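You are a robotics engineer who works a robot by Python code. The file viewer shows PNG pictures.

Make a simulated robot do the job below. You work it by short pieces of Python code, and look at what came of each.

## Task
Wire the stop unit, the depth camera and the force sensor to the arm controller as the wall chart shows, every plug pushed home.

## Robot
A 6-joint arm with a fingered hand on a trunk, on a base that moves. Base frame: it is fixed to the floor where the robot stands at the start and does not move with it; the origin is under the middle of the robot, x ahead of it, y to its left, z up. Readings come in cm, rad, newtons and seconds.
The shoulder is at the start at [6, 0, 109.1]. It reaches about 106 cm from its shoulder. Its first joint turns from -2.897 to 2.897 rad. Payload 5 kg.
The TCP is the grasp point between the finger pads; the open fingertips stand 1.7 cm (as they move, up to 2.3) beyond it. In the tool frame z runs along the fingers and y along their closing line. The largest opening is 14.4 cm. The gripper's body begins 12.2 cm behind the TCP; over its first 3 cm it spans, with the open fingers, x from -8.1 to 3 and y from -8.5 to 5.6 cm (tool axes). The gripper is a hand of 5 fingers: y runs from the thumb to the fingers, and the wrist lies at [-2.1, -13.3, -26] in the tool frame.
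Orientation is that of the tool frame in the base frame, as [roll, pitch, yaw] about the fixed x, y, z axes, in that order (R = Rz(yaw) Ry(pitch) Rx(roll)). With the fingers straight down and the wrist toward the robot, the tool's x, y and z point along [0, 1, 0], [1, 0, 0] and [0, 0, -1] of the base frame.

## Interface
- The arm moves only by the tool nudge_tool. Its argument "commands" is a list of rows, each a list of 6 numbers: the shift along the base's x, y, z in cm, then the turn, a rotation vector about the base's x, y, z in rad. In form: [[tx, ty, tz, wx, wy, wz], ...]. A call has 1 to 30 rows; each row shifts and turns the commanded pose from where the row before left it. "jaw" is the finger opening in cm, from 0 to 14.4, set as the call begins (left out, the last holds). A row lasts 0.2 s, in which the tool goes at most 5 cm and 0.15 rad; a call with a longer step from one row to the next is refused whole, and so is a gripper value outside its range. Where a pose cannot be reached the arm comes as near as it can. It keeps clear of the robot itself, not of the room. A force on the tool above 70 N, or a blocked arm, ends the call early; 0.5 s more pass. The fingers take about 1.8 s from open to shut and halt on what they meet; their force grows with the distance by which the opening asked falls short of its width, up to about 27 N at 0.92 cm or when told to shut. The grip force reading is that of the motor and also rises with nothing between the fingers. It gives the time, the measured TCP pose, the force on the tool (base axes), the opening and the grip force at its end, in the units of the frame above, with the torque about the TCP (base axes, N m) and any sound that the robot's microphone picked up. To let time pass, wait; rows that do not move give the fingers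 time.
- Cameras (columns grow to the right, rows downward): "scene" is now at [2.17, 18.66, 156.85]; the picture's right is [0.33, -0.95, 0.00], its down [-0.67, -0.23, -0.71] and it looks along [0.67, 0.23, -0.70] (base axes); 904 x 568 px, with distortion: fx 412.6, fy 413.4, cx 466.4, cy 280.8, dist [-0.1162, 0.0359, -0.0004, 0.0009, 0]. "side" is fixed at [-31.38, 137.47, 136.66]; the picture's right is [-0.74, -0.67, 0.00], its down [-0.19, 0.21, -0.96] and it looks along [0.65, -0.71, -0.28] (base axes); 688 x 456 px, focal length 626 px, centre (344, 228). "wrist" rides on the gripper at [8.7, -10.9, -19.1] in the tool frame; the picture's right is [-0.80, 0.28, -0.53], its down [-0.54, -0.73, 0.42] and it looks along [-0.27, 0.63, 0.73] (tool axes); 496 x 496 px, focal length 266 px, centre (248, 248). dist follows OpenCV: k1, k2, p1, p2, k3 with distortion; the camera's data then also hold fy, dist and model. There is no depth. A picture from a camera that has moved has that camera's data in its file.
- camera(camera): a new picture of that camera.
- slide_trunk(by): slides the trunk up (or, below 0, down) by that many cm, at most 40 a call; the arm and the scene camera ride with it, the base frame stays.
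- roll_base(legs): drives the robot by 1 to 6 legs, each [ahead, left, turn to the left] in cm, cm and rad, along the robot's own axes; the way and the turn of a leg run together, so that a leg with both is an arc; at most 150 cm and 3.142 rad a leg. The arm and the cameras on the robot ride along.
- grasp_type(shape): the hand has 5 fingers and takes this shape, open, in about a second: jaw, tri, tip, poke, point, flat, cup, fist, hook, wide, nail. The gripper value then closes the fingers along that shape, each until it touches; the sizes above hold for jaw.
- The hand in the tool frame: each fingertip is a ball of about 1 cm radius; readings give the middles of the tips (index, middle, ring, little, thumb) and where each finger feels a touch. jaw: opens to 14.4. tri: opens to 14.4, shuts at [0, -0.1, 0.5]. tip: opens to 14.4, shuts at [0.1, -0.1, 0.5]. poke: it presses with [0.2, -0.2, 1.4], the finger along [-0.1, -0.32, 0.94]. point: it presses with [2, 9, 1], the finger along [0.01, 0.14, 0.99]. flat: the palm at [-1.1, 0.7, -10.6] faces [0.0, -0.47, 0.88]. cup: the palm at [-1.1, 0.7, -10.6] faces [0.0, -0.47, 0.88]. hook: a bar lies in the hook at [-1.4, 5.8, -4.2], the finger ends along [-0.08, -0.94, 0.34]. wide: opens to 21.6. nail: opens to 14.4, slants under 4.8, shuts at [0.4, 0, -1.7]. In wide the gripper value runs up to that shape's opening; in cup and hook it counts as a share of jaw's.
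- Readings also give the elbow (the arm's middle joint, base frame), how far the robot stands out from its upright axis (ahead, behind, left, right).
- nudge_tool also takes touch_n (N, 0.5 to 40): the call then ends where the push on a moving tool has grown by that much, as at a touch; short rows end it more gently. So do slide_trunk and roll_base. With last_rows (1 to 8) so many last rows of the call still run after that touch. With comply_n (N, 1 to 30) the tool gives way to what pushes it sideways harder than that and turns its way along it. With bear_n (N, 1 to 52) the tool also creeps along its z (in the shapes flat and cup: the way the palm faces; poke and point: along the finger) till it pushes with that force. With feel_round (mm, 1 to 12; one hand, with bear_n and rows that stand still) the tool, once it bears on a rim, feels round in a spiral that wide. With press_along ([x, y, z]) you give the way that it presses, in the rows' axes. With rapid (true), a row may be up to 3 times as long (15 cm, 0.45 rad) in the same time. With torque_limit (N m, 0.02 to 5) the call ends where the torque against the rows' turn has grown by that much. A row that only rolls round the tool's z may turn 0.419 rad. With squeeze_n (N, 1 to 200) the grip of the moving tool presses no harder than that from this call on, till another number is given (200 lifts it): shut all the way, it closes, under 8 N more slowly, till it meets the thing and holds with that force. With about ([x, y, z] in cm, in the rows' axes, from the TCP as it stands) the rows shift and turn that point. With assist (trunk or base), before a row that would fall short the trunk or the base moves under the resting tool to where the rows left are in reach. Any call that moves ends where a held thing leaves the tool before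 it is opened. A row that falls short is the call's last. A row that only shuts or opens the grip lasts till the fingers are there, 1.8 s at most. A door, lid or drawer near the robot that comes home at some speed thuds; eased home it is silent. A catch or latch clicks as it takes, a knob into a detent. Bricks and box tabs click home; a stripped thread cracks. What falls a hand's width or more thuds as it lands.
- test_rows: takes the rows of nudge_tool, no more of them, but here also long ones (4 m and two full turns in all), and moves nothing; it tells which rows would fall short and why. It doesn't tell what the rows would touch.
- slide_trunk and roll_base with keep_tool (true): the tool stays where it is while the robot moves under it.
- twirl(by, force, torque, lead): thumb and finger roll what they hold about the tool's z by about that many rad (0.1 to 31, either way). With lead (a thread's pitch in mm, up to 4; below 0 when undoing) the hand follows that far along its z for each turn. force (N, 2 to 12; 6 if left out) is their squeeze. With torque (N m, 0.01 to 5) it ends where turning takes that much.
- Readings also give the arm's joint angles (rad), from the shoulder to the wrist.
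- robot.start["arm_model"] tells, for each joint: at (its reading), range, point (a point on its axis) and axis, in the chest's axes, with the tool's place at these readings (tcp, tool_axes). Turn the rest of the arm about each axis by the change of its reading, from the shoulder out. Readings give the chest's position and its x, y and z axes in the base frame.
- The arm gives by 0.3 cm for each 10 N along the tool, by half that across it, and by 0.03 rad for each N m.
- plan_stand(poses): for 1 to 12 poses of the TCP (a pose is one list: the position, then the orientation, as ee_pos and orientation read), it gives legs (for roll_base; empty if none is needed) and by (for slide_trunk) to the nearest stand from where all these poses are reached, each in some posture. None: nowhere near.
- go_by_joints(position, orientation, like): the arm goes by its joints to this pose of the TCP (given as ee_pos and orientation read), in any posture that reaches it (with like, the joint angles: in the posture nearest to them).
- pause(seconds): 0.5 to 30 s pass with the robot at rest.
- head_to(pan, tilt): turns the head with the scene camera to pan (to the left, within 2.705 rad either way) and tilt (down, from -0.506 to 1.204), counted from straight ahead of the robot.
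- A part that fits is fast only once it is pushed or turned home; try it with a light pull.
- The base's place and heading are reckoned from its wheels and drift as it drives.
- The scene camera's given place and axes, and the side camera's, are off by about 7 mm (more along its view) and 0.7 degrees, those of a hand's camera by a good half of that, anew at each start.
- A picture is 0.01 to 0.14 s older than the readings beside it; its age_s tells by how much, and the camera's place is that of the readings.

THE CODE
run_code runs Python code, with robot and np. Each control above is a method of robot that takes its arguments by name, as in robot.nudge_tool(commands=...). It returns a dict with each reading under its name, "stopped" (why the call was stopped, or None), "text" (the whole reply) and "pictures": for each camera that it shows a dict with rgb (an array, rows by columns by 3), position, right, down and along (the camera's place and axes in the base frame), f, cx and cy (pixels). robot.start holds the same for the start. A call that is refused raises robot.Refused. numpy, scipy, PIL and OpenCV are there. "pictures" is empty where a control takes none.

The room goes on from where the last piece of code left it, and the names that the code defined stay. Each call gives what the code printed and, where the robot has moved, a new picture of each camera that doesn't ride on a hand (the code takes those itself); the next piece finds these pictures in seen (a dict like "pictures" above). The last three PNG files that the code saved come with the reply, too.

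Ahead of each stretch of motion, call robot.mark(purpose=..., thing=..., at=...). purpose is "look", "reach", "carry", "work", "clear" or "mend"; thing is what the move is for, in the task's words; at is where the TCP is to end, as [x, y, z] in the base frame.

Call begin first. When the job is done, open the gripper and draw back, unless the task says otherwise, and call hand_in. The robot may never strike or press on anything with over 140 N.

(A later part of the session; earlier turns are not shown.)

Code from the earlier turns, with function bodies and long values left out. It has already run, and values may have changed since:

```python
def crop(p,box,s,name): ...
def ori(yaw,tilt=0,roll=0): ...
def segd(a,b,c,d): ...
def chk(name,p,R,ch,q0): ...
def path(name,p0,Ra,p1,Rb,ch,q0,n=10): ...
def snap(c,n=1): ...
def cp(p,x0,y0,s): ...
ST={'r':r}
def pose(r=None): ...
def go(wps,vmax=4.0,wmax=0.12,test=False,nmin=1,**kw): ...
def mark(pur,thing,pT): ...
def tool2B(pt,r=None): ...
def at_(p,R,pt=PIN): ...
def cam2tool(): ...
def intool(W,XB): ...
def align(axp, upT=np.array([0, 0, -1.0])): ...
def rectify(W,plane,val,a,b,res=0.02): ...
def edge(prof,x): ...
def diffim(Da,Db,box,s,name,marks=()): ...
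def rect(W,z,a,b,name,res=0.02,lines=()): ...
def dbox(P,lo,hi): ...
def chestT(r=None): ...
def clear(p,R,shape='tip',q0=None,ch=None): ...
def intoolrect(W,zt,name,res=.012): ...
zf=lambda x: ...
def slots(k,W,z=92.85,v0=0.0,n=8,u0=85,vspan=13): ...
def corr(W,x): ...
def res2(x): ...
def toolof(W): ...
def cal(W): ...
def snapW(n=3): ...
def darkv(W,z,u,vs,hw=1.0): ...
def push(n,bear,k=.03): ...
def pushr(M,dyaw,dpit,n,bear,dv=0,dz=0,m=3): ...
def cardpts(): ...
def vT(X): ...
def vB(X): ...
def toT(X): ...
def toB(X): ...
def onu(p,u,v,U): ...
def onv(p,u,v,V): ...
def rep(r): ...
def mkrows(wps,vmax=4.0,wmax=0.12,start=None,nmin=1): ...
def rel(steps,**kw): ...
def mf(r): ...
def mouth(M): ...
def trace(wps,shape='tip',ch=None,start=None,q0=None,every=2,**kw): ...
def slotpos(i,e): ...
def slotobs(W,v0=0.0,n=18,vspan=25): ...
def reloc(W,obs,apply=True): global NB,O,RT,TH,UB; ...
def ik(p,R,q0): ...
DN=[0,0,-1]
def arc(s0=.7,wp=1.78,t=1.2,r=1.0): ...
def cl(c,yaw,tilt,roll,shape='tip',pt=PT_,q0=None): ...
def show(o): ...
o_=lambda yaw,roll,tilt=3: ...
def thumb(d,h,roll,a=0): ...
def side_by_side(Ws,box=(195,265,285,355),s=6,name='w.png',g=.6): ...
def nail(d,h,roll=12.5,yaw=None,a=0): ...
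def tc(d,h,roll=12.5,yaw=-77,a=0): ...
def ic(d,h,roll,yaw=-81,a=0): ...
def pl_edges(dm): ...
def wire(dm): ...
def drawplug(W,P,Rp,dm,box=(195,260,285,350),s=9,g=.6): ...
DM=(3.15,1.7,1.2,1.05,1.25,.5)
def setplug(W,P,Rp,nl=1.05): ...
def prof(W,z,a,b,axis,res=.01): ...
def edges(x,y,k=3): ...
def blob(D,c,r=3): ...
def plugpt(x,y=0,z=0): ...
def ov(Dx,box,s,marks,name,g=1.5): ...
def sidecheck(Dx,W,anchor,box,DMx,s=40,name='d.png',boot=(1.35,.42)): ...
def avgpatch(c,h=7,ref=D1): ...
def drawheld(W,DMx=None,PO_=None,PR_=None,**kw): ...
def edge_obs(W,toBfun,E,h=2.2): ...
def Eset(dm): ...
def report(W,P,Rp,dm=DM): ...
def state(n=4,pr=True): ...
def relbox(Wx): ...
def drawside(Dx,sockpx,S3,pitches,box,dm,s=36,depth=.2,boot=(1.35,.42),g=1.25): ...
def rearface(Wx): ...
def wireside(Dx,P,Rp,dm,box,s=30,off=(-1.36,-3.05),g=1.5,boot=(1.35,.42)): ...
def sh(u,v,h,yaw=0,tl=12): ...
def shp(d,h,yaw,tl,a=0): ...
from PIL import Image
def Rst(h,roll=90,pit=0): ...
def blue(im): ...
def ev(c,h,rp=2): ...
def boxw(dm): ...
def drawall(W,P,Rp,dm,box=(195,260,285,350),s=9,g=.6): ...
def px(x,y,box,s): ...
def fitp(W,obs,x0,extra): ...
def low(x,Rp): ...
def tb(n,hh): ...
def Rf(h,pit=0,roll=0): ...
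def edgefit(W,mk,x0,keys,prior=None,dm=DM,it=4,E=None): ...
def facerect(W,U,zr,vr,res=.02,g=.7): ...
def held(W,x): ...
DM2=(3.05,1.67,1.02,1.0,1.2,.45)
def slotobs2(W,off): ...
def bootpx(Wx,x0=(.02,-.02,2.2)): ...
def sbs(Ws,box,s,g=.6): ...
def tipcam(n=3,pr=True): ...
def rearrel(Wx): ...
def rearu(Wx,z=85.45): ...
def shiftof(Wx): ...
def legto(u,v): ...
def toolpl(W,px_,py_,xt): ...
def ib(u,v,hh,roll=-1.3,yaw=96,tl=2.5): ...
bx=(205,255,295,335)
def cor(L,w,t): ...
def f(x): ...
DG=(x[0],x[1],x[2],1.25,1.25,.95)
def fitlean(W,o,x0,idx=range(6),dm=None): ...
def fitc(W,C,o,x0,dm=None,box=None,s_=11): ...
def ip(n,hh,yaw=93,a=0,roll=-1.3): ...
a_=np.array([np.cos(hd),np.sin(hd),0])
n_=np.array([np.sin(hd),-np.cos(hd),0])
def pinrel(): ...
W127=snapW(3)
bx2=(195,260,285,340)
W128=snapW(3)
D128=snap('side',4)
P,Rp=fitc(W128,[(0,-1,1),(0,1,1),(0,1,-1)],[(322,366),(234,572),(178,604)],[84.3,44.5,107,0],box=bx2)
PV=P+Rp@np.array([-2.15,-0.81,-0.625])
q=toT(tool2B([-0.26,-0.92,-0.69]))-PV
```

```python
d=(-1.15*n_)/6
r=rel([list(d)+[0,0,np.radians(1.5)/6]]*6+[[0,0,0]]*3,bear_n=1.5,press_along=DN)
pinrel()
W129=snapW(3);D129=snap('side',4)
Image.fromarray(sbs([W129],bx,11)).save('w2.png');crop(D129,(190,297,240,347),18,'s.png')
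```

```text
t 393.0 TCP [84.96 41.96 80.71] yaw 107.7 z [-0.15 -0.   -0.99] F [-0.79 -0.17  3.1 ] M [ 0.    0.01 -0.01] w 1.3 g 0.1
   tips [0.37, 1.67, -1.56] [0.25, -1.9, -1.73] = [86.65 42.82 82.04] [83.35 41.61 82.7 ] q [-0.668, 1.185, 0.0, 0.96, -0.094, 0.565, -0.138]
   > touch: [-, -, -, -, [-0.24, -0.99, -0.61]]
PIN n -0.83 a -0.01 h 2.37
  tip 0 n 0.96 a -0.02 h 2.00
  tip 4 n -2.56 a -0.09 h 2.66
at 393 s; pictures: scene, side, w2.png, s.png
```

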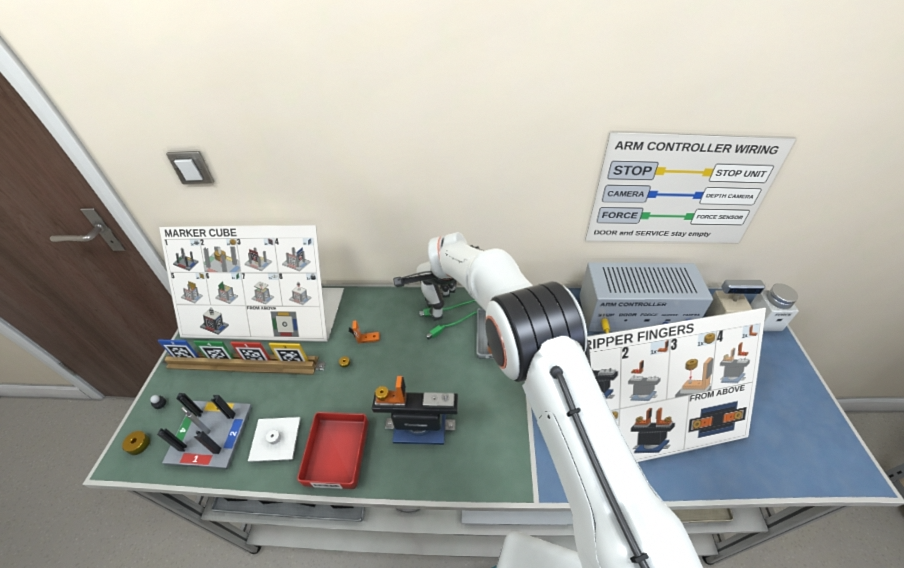

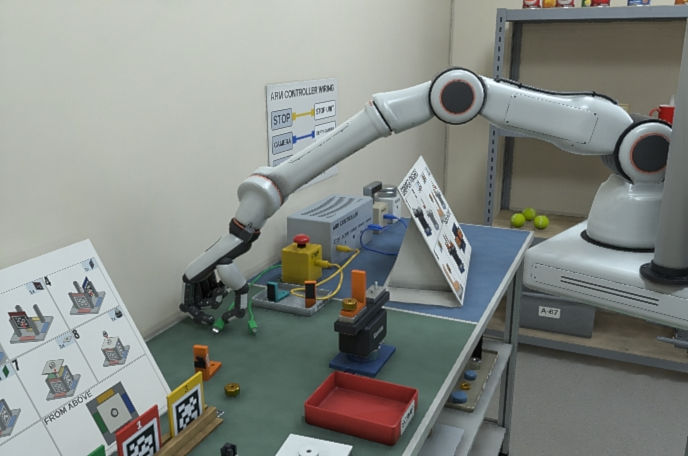

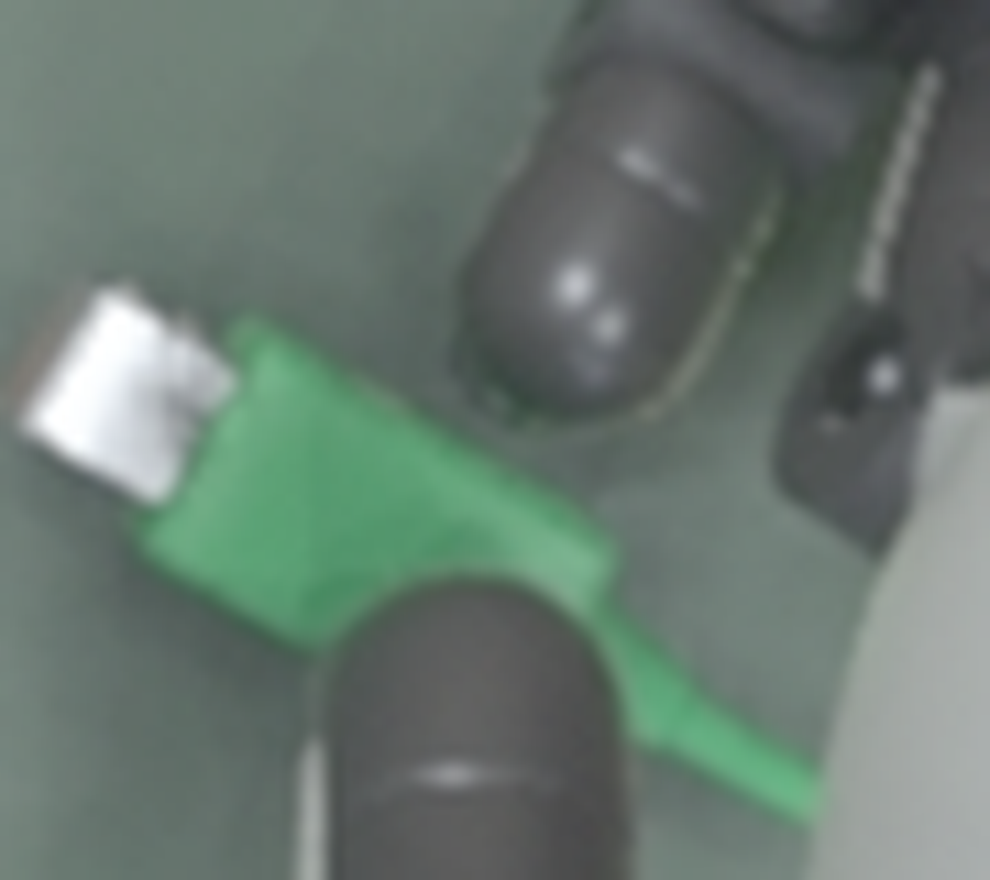

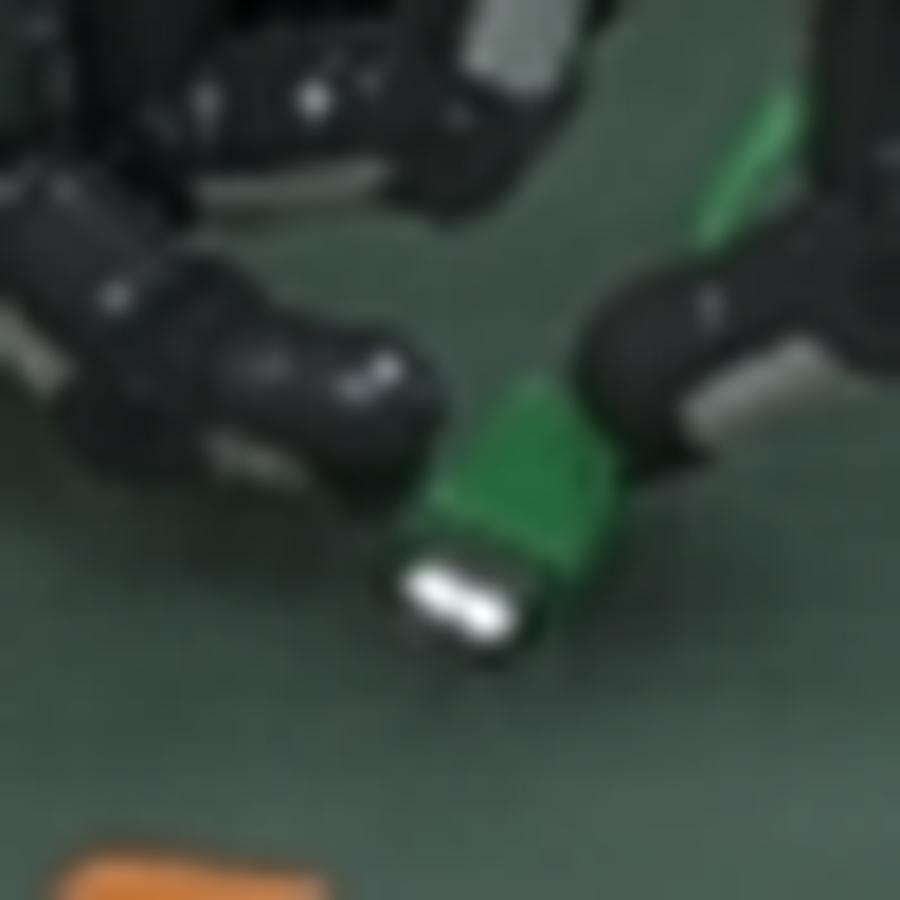

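```python
P,Rp=fitc(W129,[(0,-1,1),(0,1,1),(-1,-1,1)],[(246,312),(134,548),(622,548)],[84.3,44.5,107,-25])
for s in [(-1,1),(1,1),(1,-1),(-1,-1)]:
    q=P+Rp@np.array([-2.15,s[0]*.81,s[1]*.625])-PV;print(s,round(q@n_,2),round(q@a_,2),round(q[2],2))
q=toT(tool2B([-0.24,-0.99,-0.61]))-PV;print('touch',q@n_,q@a_,q[2])
Image.fromarray(drawall(W129,P,Rp,DG,bx,11)).save('w2.png')
```

```text
[ 83.9   44.33 108.2  -21.85] [ 0.4  2.   0.3 -1.4 -0.9 -0.5]
(-1, 1) -0.66 0.15 1.76
(1, 1) -2.16 0.17 1.16
(1, -1) -1.7 0.16 -0.0
(-1, -1) -0.19 0.14 0.6
touch -1.819741912028826 -0.5387189803119478 1.3998140455075543
at 393 s; pictures: w2.png
```

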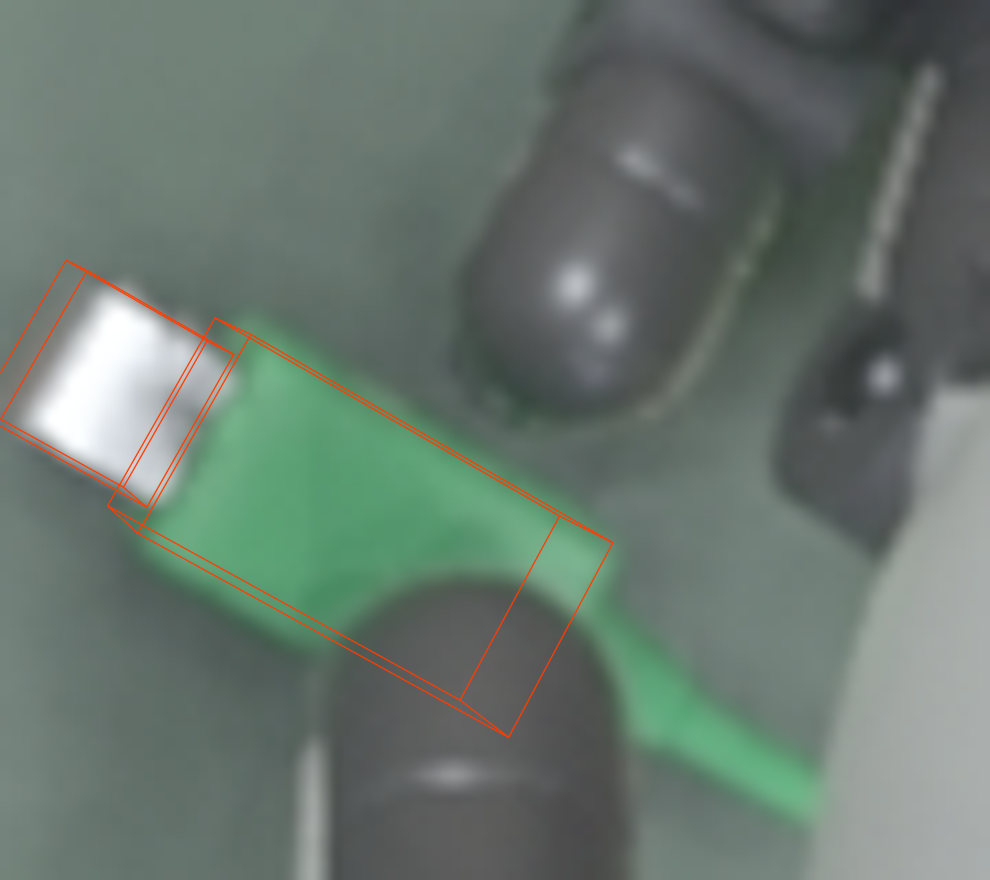

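```python
r=rel([[0,0,0.12],[0,0,0.12],[0,0,0],[0,0,0]])
pinrel()
W130=snapW(3);D130=snap('side',4)
Image.fromarray(sbs([W130],bx,11)).save('w2.png');crop(D130,(190,297,240,347),18,'s.png')
```

```text
t 394.4 TCP [84.75 42.04 80.83] yaw 107.7 z [-0.15 -0.   -0.99] F [-0.51  0.37  0.3 ] M [ 0.01 -0.01 -0.02] w 1.32 g 0.2
   tips [0.37, 1.67, -1.56] [0.25, -1.9, -1.73] = [86.44 42.91 82.16] [83.14 41.7  82.82] q [-0.668, 1.182, 0.0, 0.962, -0.094, 0.567, -0.138]
PIN n -1.00 a 0.14 h 2.49
  tip 0 n 0.79 a 0.14 h 2.12
  tip 4 n -2.73 a 0.07 h 2.78
at 394 s; pictures: scene, side, w2.png, s.png
```

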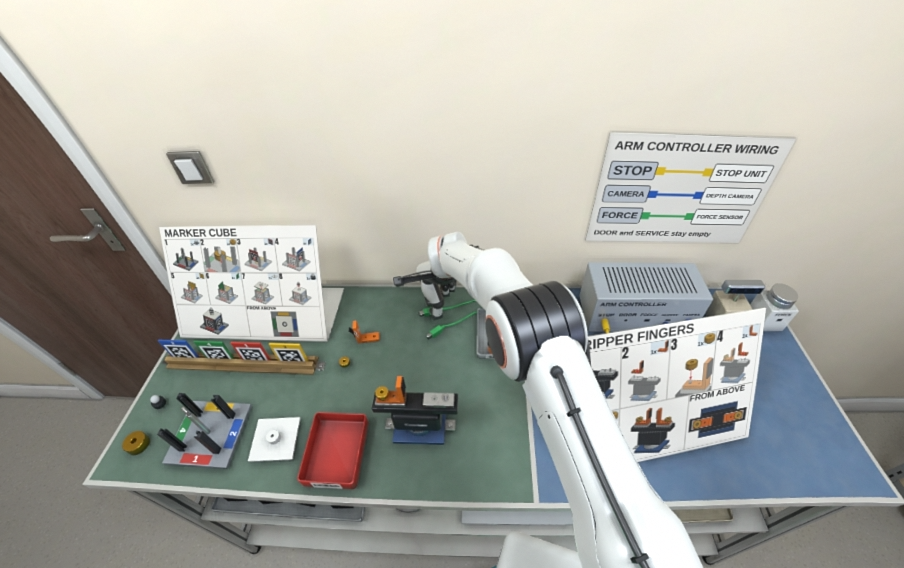

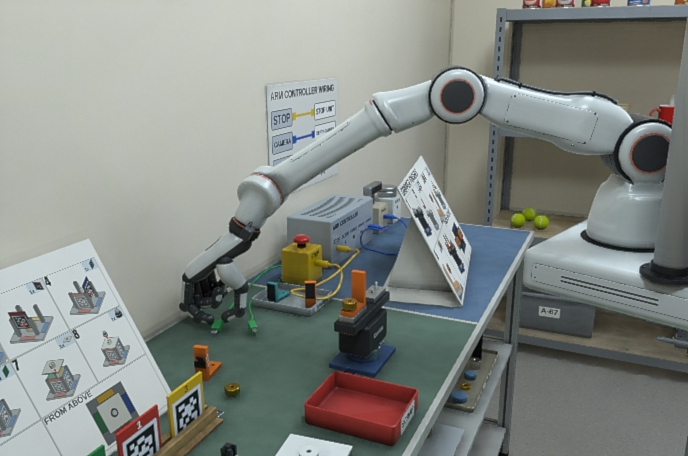

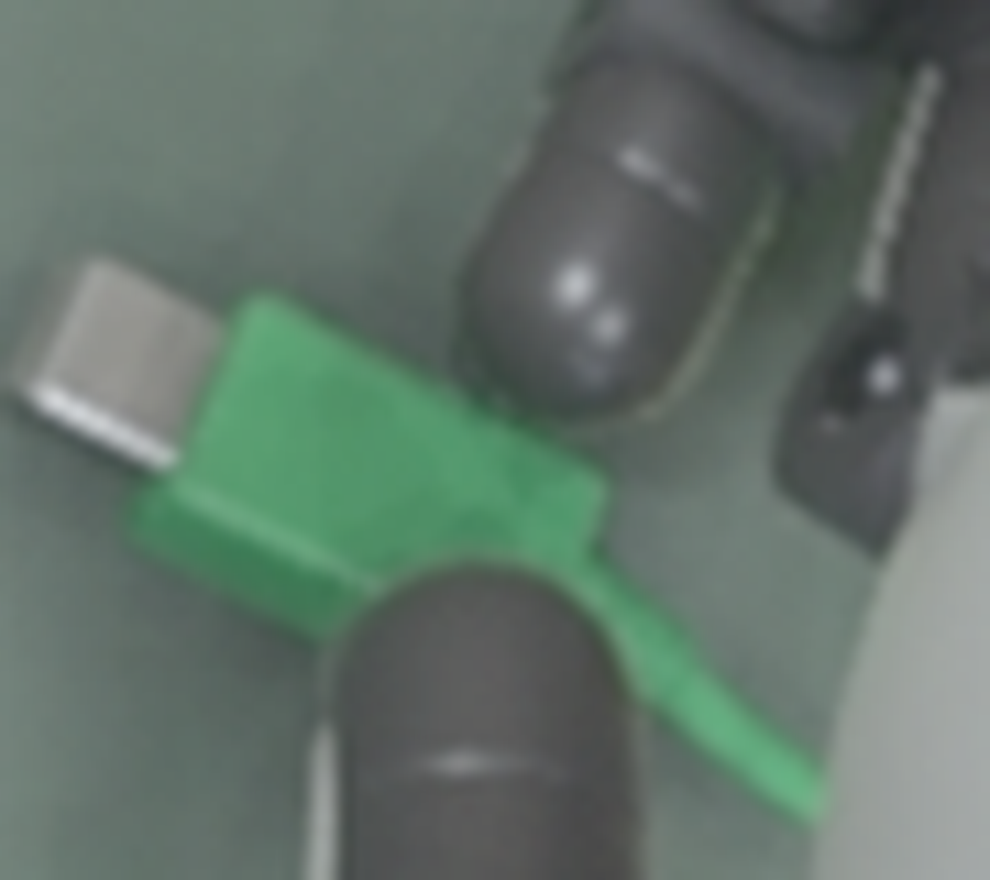

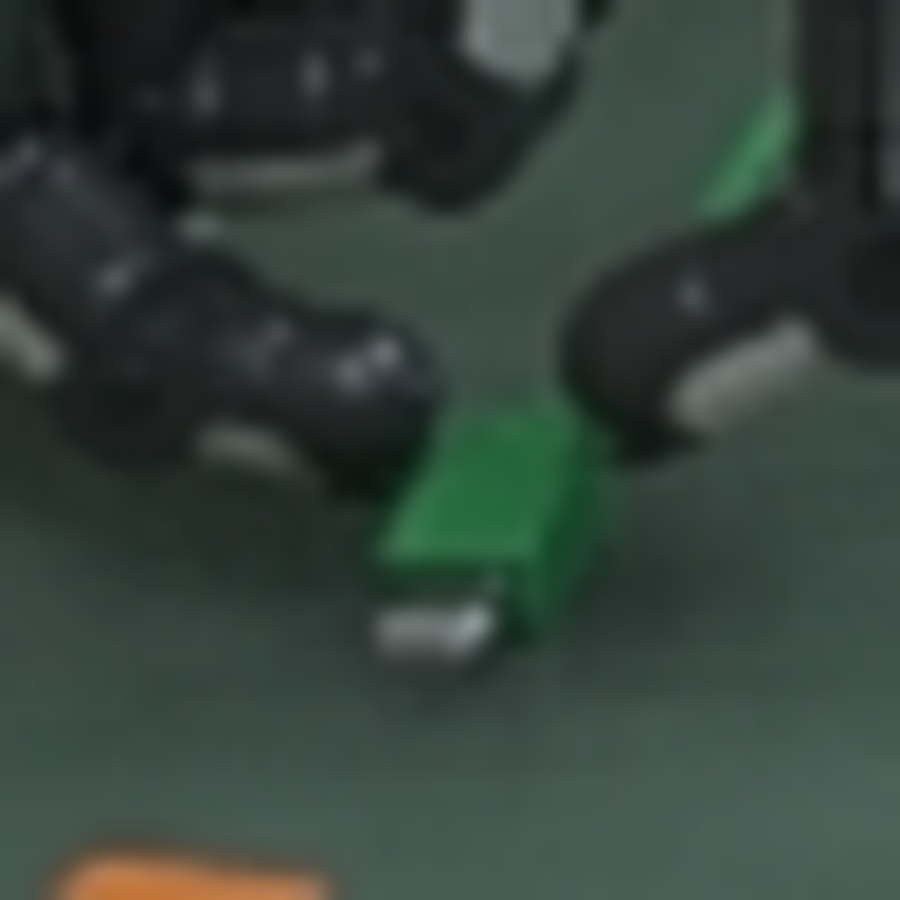

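```python
P,Rp=fitc(W130,[(0,-1,1),(0,1,1),(0,1,-1),(-1,-1,1)],[(255,288),(170,484),(120,528),(614,478)],[84.3,44.5,107,0])
PV=P+Rp@np.array([-2.15,-0.81,-0.625]);print(PV);pinrel()
for s in [(-1,1),(1,1),(1,-1),(-1,-1)]:
    q=P+Rp@np.array([-2.15,s[0]*.81,s[1]*.625])-PV;print(s,round(q@n_,2),round(q@a_,2),round(q[2],2))
q=toT(tool2B([-0.24,-0.99,-0.61]))-PV;print('thumb nail edge',q@n_,q@a_,q[2])
Image.fromarray(drawall(W130,P,Rp,DG,bx,11)).save('w2.png')
def rectg(W,name): return rect(W,80.7,(72,90),(34,50),name,res=0.02)
_=rectg(W130,'r.png')
```

```text
[ 84.27  44.34 110.99   1.44] [-0.1  0.6  0.9  0.1 -0.2 -0.7 -0.8  0. ]
[85.78 42.62 80.04]
PIN n -1.07 a 0.07 h 2.49
  tip 0 n 0.72 a 0.06 h 2.12
  tip 4 n -2.79 a -0.01 h 2.78
(-1, 1) 0.03 0.0 1.25
(1, 1) -1.59 -0.06 1.29
(1, -1) -1.62 -0.06 0.04
(-1, -1) 0.0 0.0 0.0
thumb nail edge -2.059167748672484 -0.45892476188494163 1.5198230990375379
at 394 s; pictures: w2.png, r.png
```

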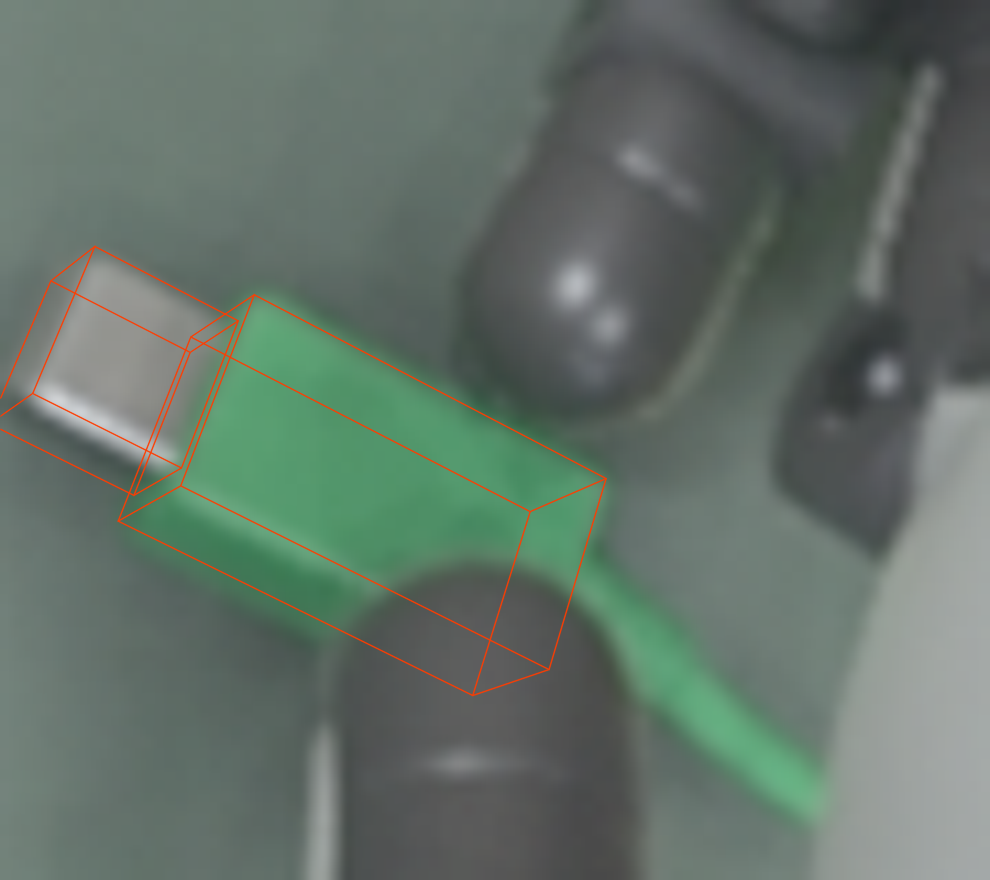

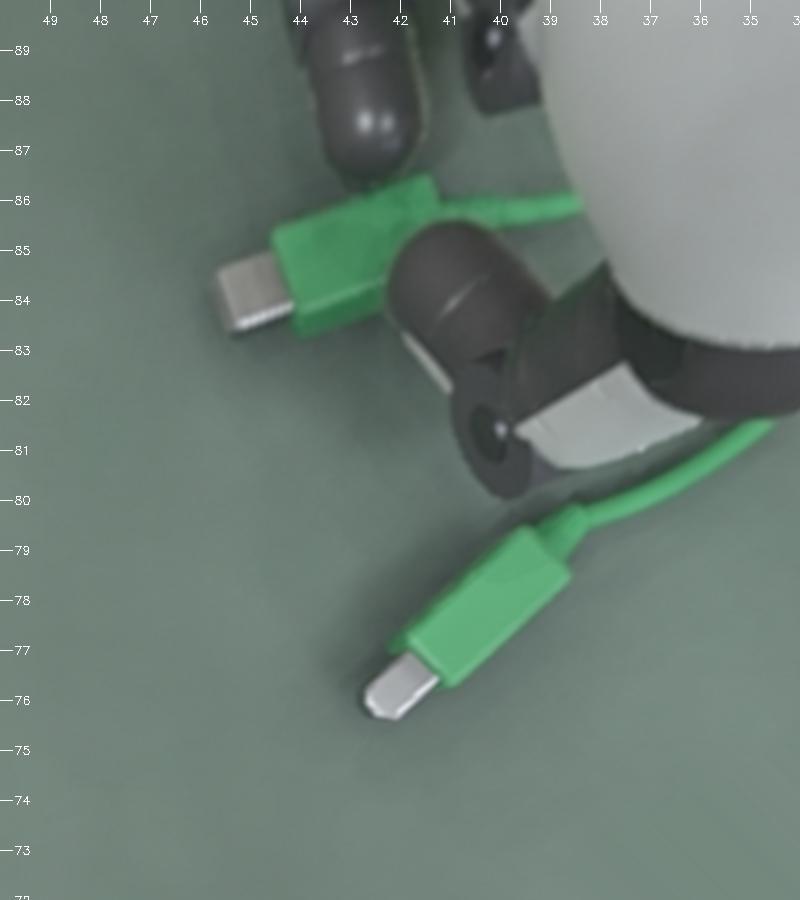

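```python
hd=np.radians(110);a_=np.array([np.cos(hd),np.sin(hd),0]);n_=np.array([np.sin(hd),-np.cos(hd),0])
IC=np.array([0.37,1.67,-1.56])
def ic(n,hh,yaw,roll,a=0): return at_(PV+n*n_+a*a_+[0,0,hh],o_(yaw,roll,2.5),IC)
mark('reach','green plug (FORCE lead)',ic(.93,1.3,109.5,-1.3)[0])
r=go([ic(.78,1.9,108.6,2.5),ic(.92,1.45,109.5,-1.3)],vmax=.25,wmax=.03,touch_n=5)
pinrel()
W131=snapW(3);D131=snap('side',4)
Image.fromarray(sbs([W131],bx,11)).save('w2.png');crop(D131,(195,297,265,347),14,'s.png')
```

```text
t 396.5 TCP [85.29 42.03 79.85] yaw 109.5 z [ 0.01  0.04 -1.  ] F [-1.56  0.39  1.4 ] M [-0.02 -0.   -0.04] w 1.39 g 0.1
   tips [0.4, 1.75, -1.53] [0.28, -1.77, -1.83] = [86.8  42.92 81.43] [83.52 41.62 81.65] q [-0.665, 1.117, 0.0, 1.166, 0.124, 0.22, -0.208]
   > touch: [[0.42, 0.94, -1.39], -, -, -, [0.18, -0.91, -1.5]]
PIN n -0.84 a -0.10 h 1.50
  tip 0 n 1.06 a -0.06 h 1.39
  tip 4 n -2.46 a -0.16 h 1.61
at 397 s; pictures: scene, side, w2.png, s.png
```

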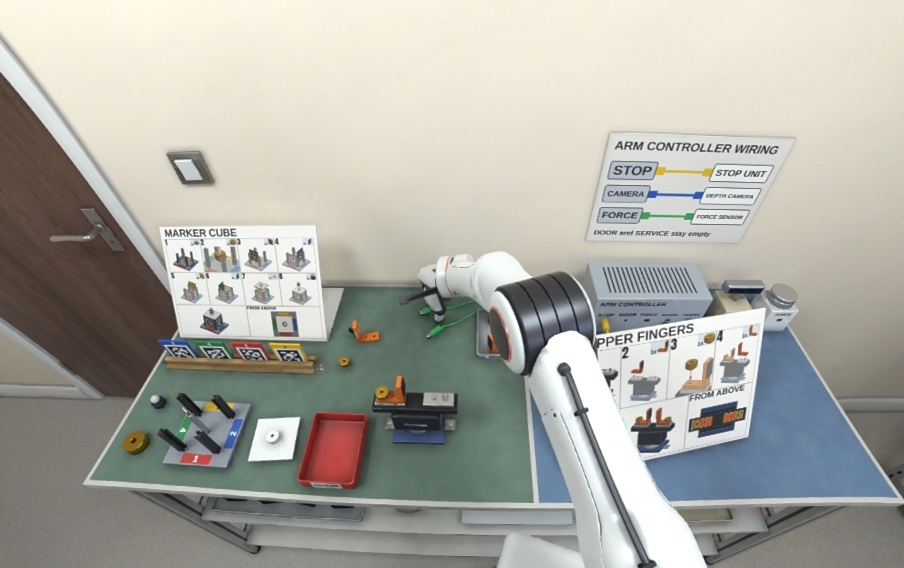

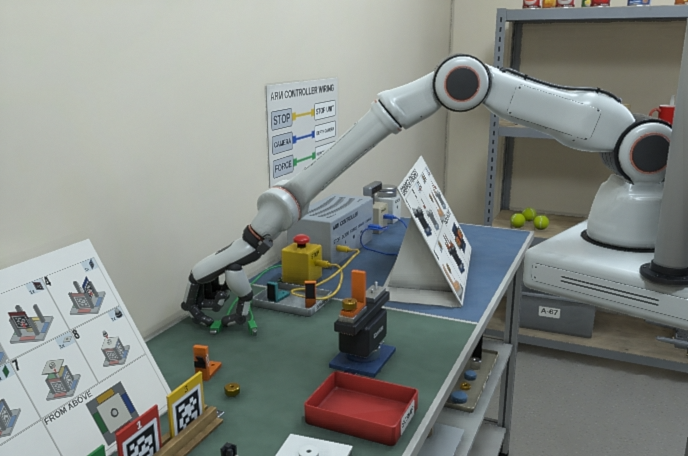

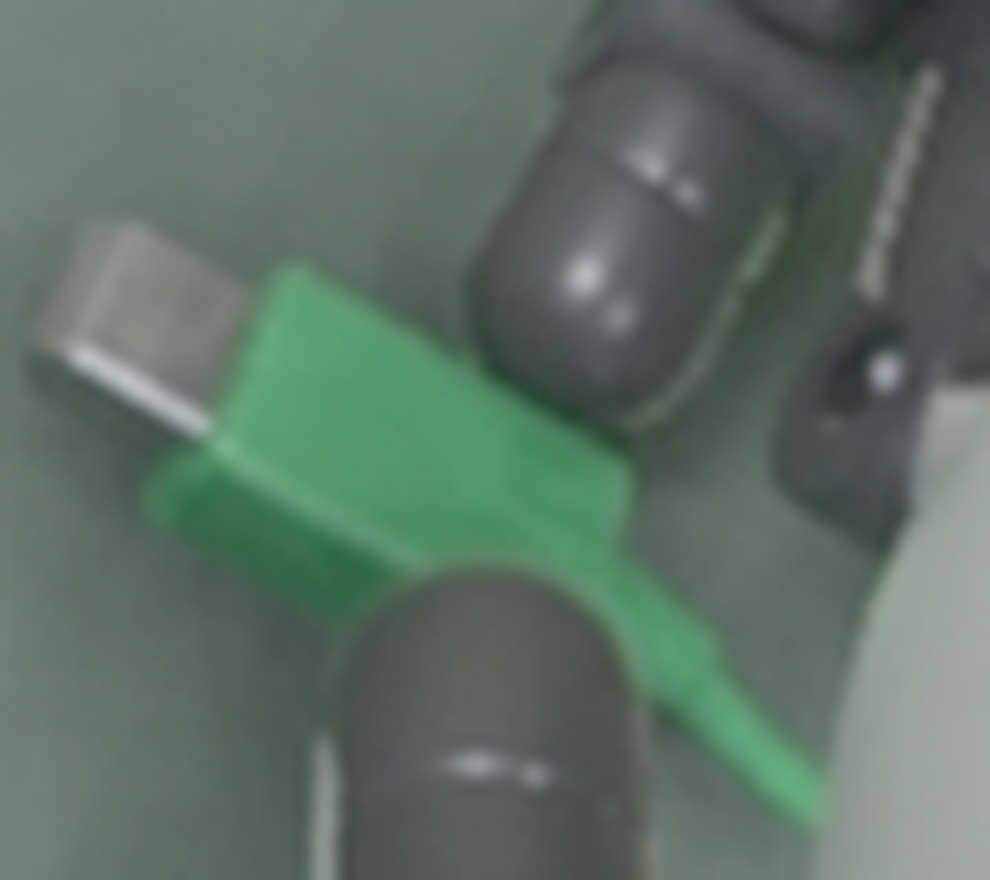

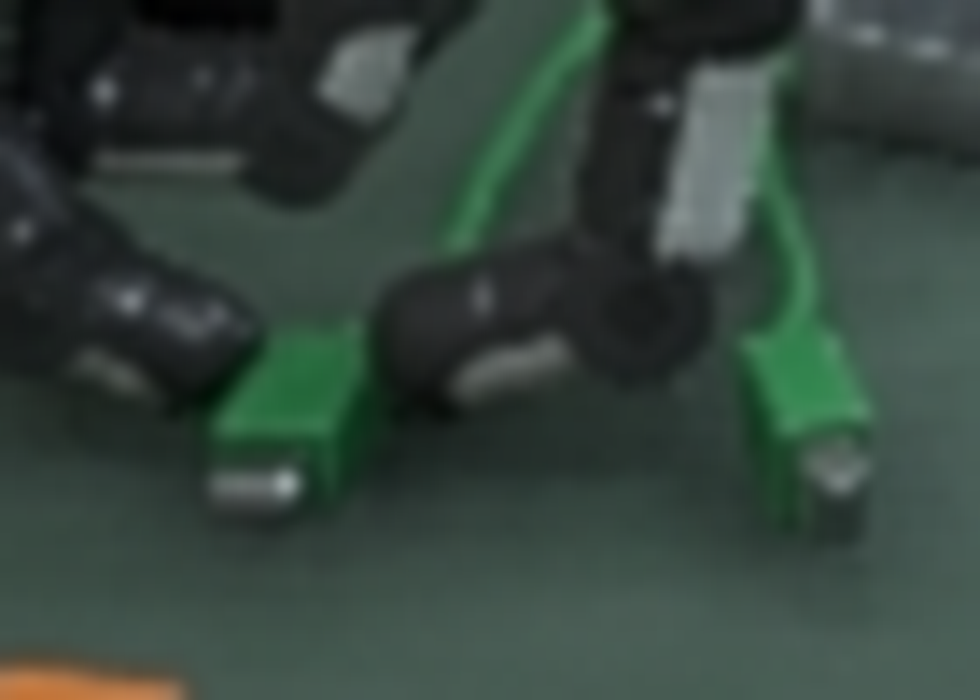

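```python
r=rel([[0,0,0]]*5,jaw=0,squeeze_n=5,bear_n=3.5,press_along=DN);pinrel()
W132=snapW(3)
Image.fromarray(sbs([W131,W132],bx,8)).save('w2.png')
```

```text
t 398.5 TCP [85.27 41.99 79.91] yaw 109.5 z [ 0.01  0.04 -1.  ] F [-1.08  0.24  3.  ] M [ 0.    0.01 -0.01] w 1.4 g 5.5
   tips [0.39, 1.66, -1.62] [0.28, -1.77, -1.83] = [86.69 42.84 81.58] [83.49 41.59 81.71] q [-0.663, 1.121, 0.0, 1.164, 0.127, 0.222, -0.209]
   > touch: [[0.41, 0.94, -1.49], -, -, -, [0.22, -0.98, -1.56]]
PIN n -0.87 a -0.13 h 1.56
  tip 0 n 0.94 a -0.10 h 1.54
  tip 4 n -2.50 a -0.19 h 1.67
at 399 s; pictures: scene, side, w2.png
```

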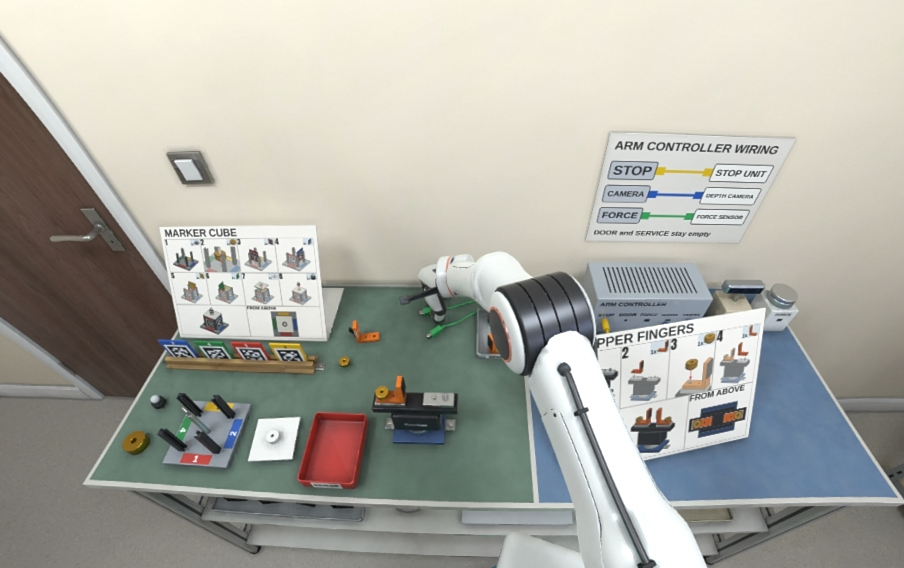

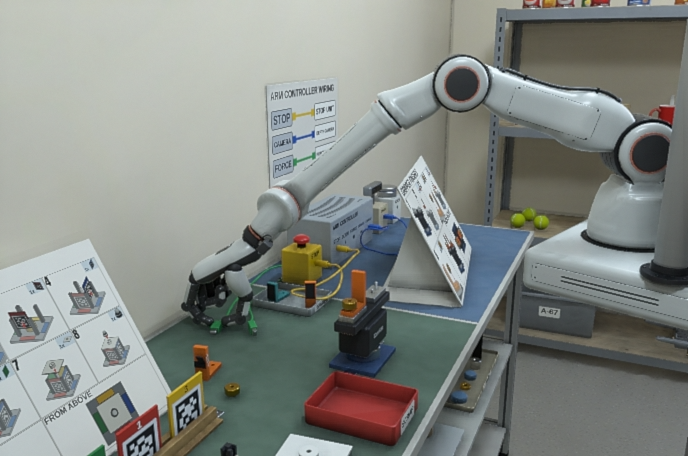

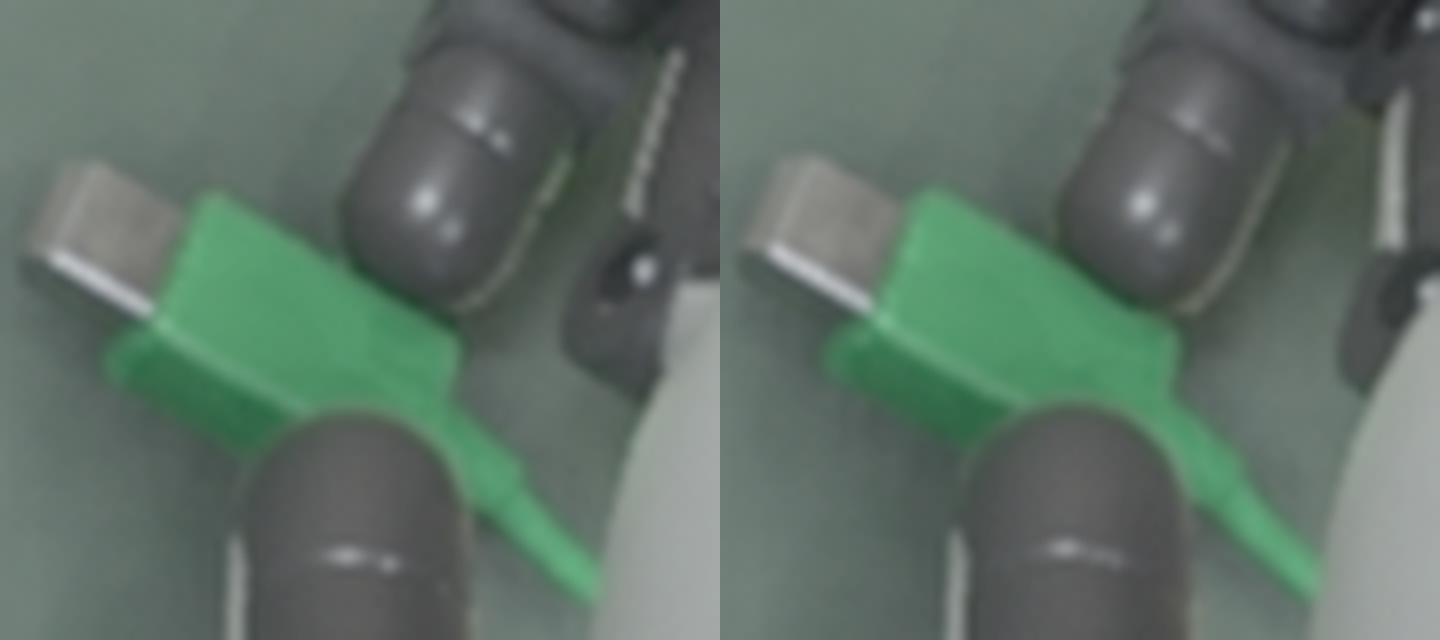

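```python
r=rel([[0,0,0]]*6,bear_n=8,press_along=DN);pinrel()
W133=snapW(3)
Image.fromarray(sbs([W132,W133],bx,8)).save('w2.png')
print(DM,DM2)
for nm_ in ['W99','W100','W101','W103','W61','W62']:
    w_=globals()[nm_];print(nm_,[k for k in w_.keys()], toT(toolof(w_)[0]))
```

```text
t 399.9 TCP [85.3  41.93 79.36] yaw 109.5 z [ 0.01  0.04 -1.  ] F [0.57 0.13 2.7 ] M [-0.01 -0.05  0.  ] w 1.47 g 5.6
   tips [0.42, 1.65, -1.6] [0.28, -1.77, -1.83] = [86.71 42.8  81.01] [83.53 41.53 81.16] q [-0.663, 1.127, 0.0, 1.162, 0.136, 0.215, -0.215]
   > touch: [[0.51, 0.91, -1.61], -, -, -, [0.33, -0.91, -1.8]]
PIN n -0.86 a -0.20 h 1.01
  tip 0 n 0.94 a -0.14 h 0.97
  tip 4 n -2.49 a -0.26 h 1.12
(3.15, 1.7, 1.2, 1.05, 1.25, 0.5) (3.05, 1.67, 1.02, 1.0, 1.2, 0.45)
W99 ['position', 'right', 'down', 'along', 'f', 'cx', 'cy', 'age_s', 'rgb', 'tool'] [ 62.96 -39.3   79.26]
W100 ['position', 'right', 'down', 'along', 'f', 'cx', 'cy', 'age_s', 'rgb', 'tool'] [ 62.98 -39.34  79.27]
W101 ['position', 'right', 'down', 'along', 'f', 'cx', 'cy', 'age_s', 'rgb', 'tool'] [ 74.36 -24.47  83.49]
W103 ['position', 'right', 'down', 'along', 'f', 'cx', 'cy', 'age_s', 'rgb', 'tool'] [ 75.68 -23.8   83.81]
W61 ['position', 'right', 'down', 'along', 'f', 'cx', 'cy', 'age_s', 'rgb', 'tool'] [ 68.08 -40.63  79.34]
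W62 ['position', 'right', 'down', 'along', 'f', 'cx', 'cy', 'age_s', 'rgb', 'tool'] [ 68.09 -40.59  79.29]
at 400 s; pictures: scene, side, w2.png
```

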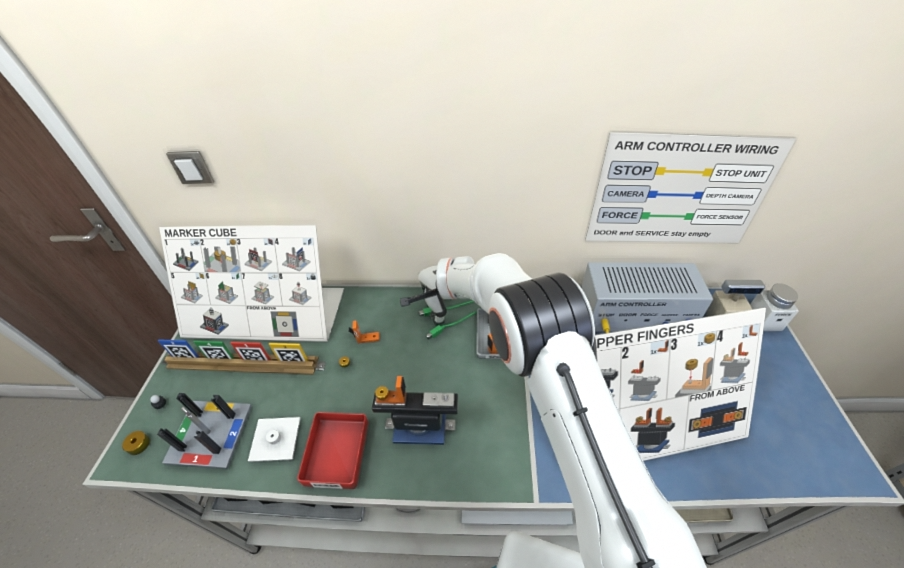

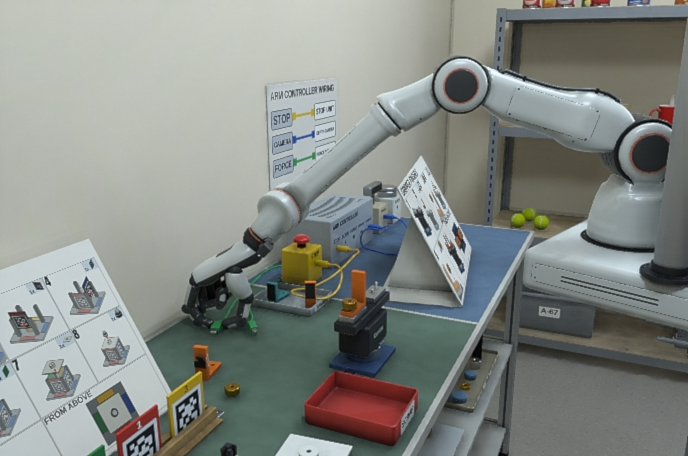

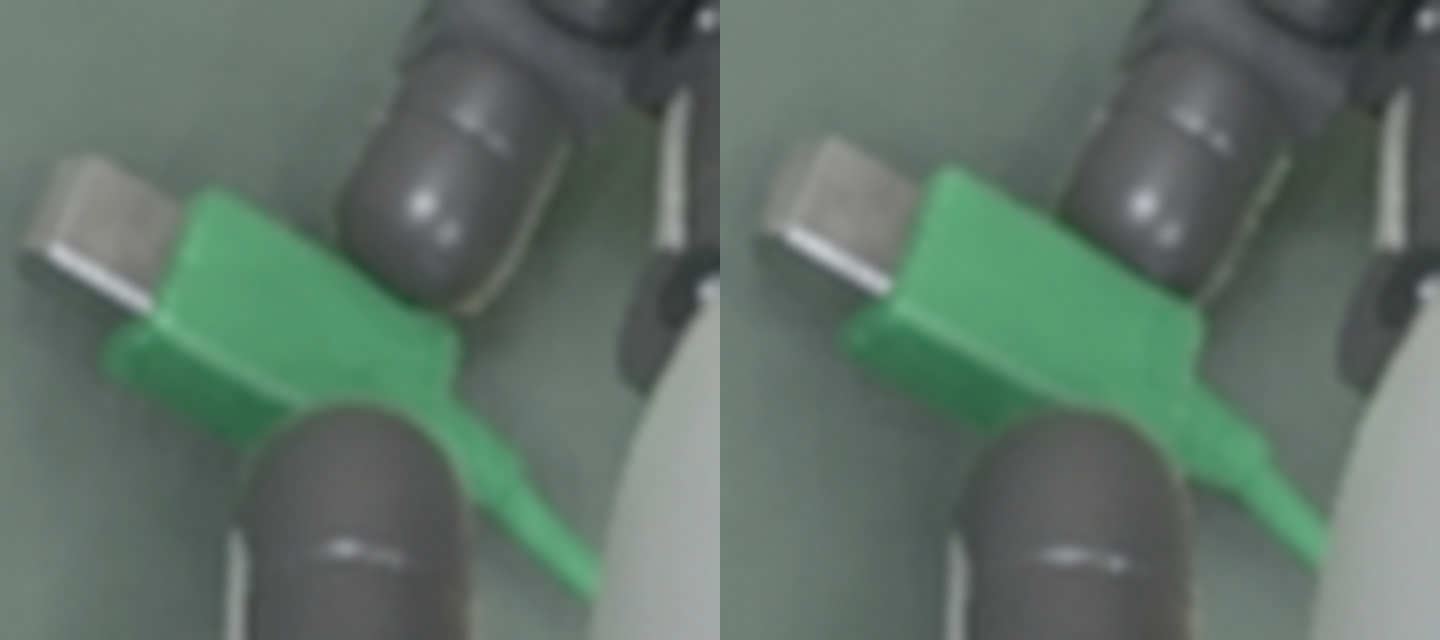

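```python
r=rel([[0,0,0]]*3,jaw=0,squeeze_n=12,bear_n=4,press_along=DN)
r=rel([[0,0,0]]*3,jaw=0,squeeze_n=24,bear_n=4,press_along=DN);pinrel()
W134=snapW(4);D134=snap('side',4)
Image.fromarray(sbs([W134],bx,11)).save('w2.png');crop(D134,(195,297,265,347),14,'s.png')
```

```text
t 400.8 TCP [85.3  41.97 79.36] yaw 109.5 z [ 0.01  0.05 -1.  ] F [-1.03 -0.62  3.8 ] M [ 0.03 -0.03 -0.02] w 1.36 g 11.7
   tips [0.42, 1.65, -1.6] [0.28, -1.77, -1.83] = [86.71 42.84 81.01] [83.53 41.56 81.16] q [-0.663, 1.129, 0.0, 1.161, 0.138, 0.213, -0.216]
   > touch: [[0.39, 0.91, -1.3], -, -, -, [0.09, -0.86, -1.5]]
t 401.6 TCP [85.34 41.91 79.38] yaw 109.4 z [ 0.01  0.05 -1.  ] F [-0.54 -2.03  5.6 ] M [ 0.02 -0.02  0.  ] w 1.23 g 24.2
   tips [0.59, 1.59, -1.58] [0.41, -1.79, -1.82] = [86.63 42.92 81.02] [83.5  41.62 81.17] q [-0.663, 1.129, 0.0, 1.161, 0.136, 0.213, -0.213]
   > touch: [[0.16, 0.95, -1.19], -, -, -, [0.06, -0.88, -1.34]]
PIN n -0.84 a -0.23 h 1.03
  tip 0 n 0.90 a -0.01 h 0.98
  tip 4 n -2.48 a -0.16 h 1.13
at 402 s; pictures: scene, side, w2.png, s.png
```

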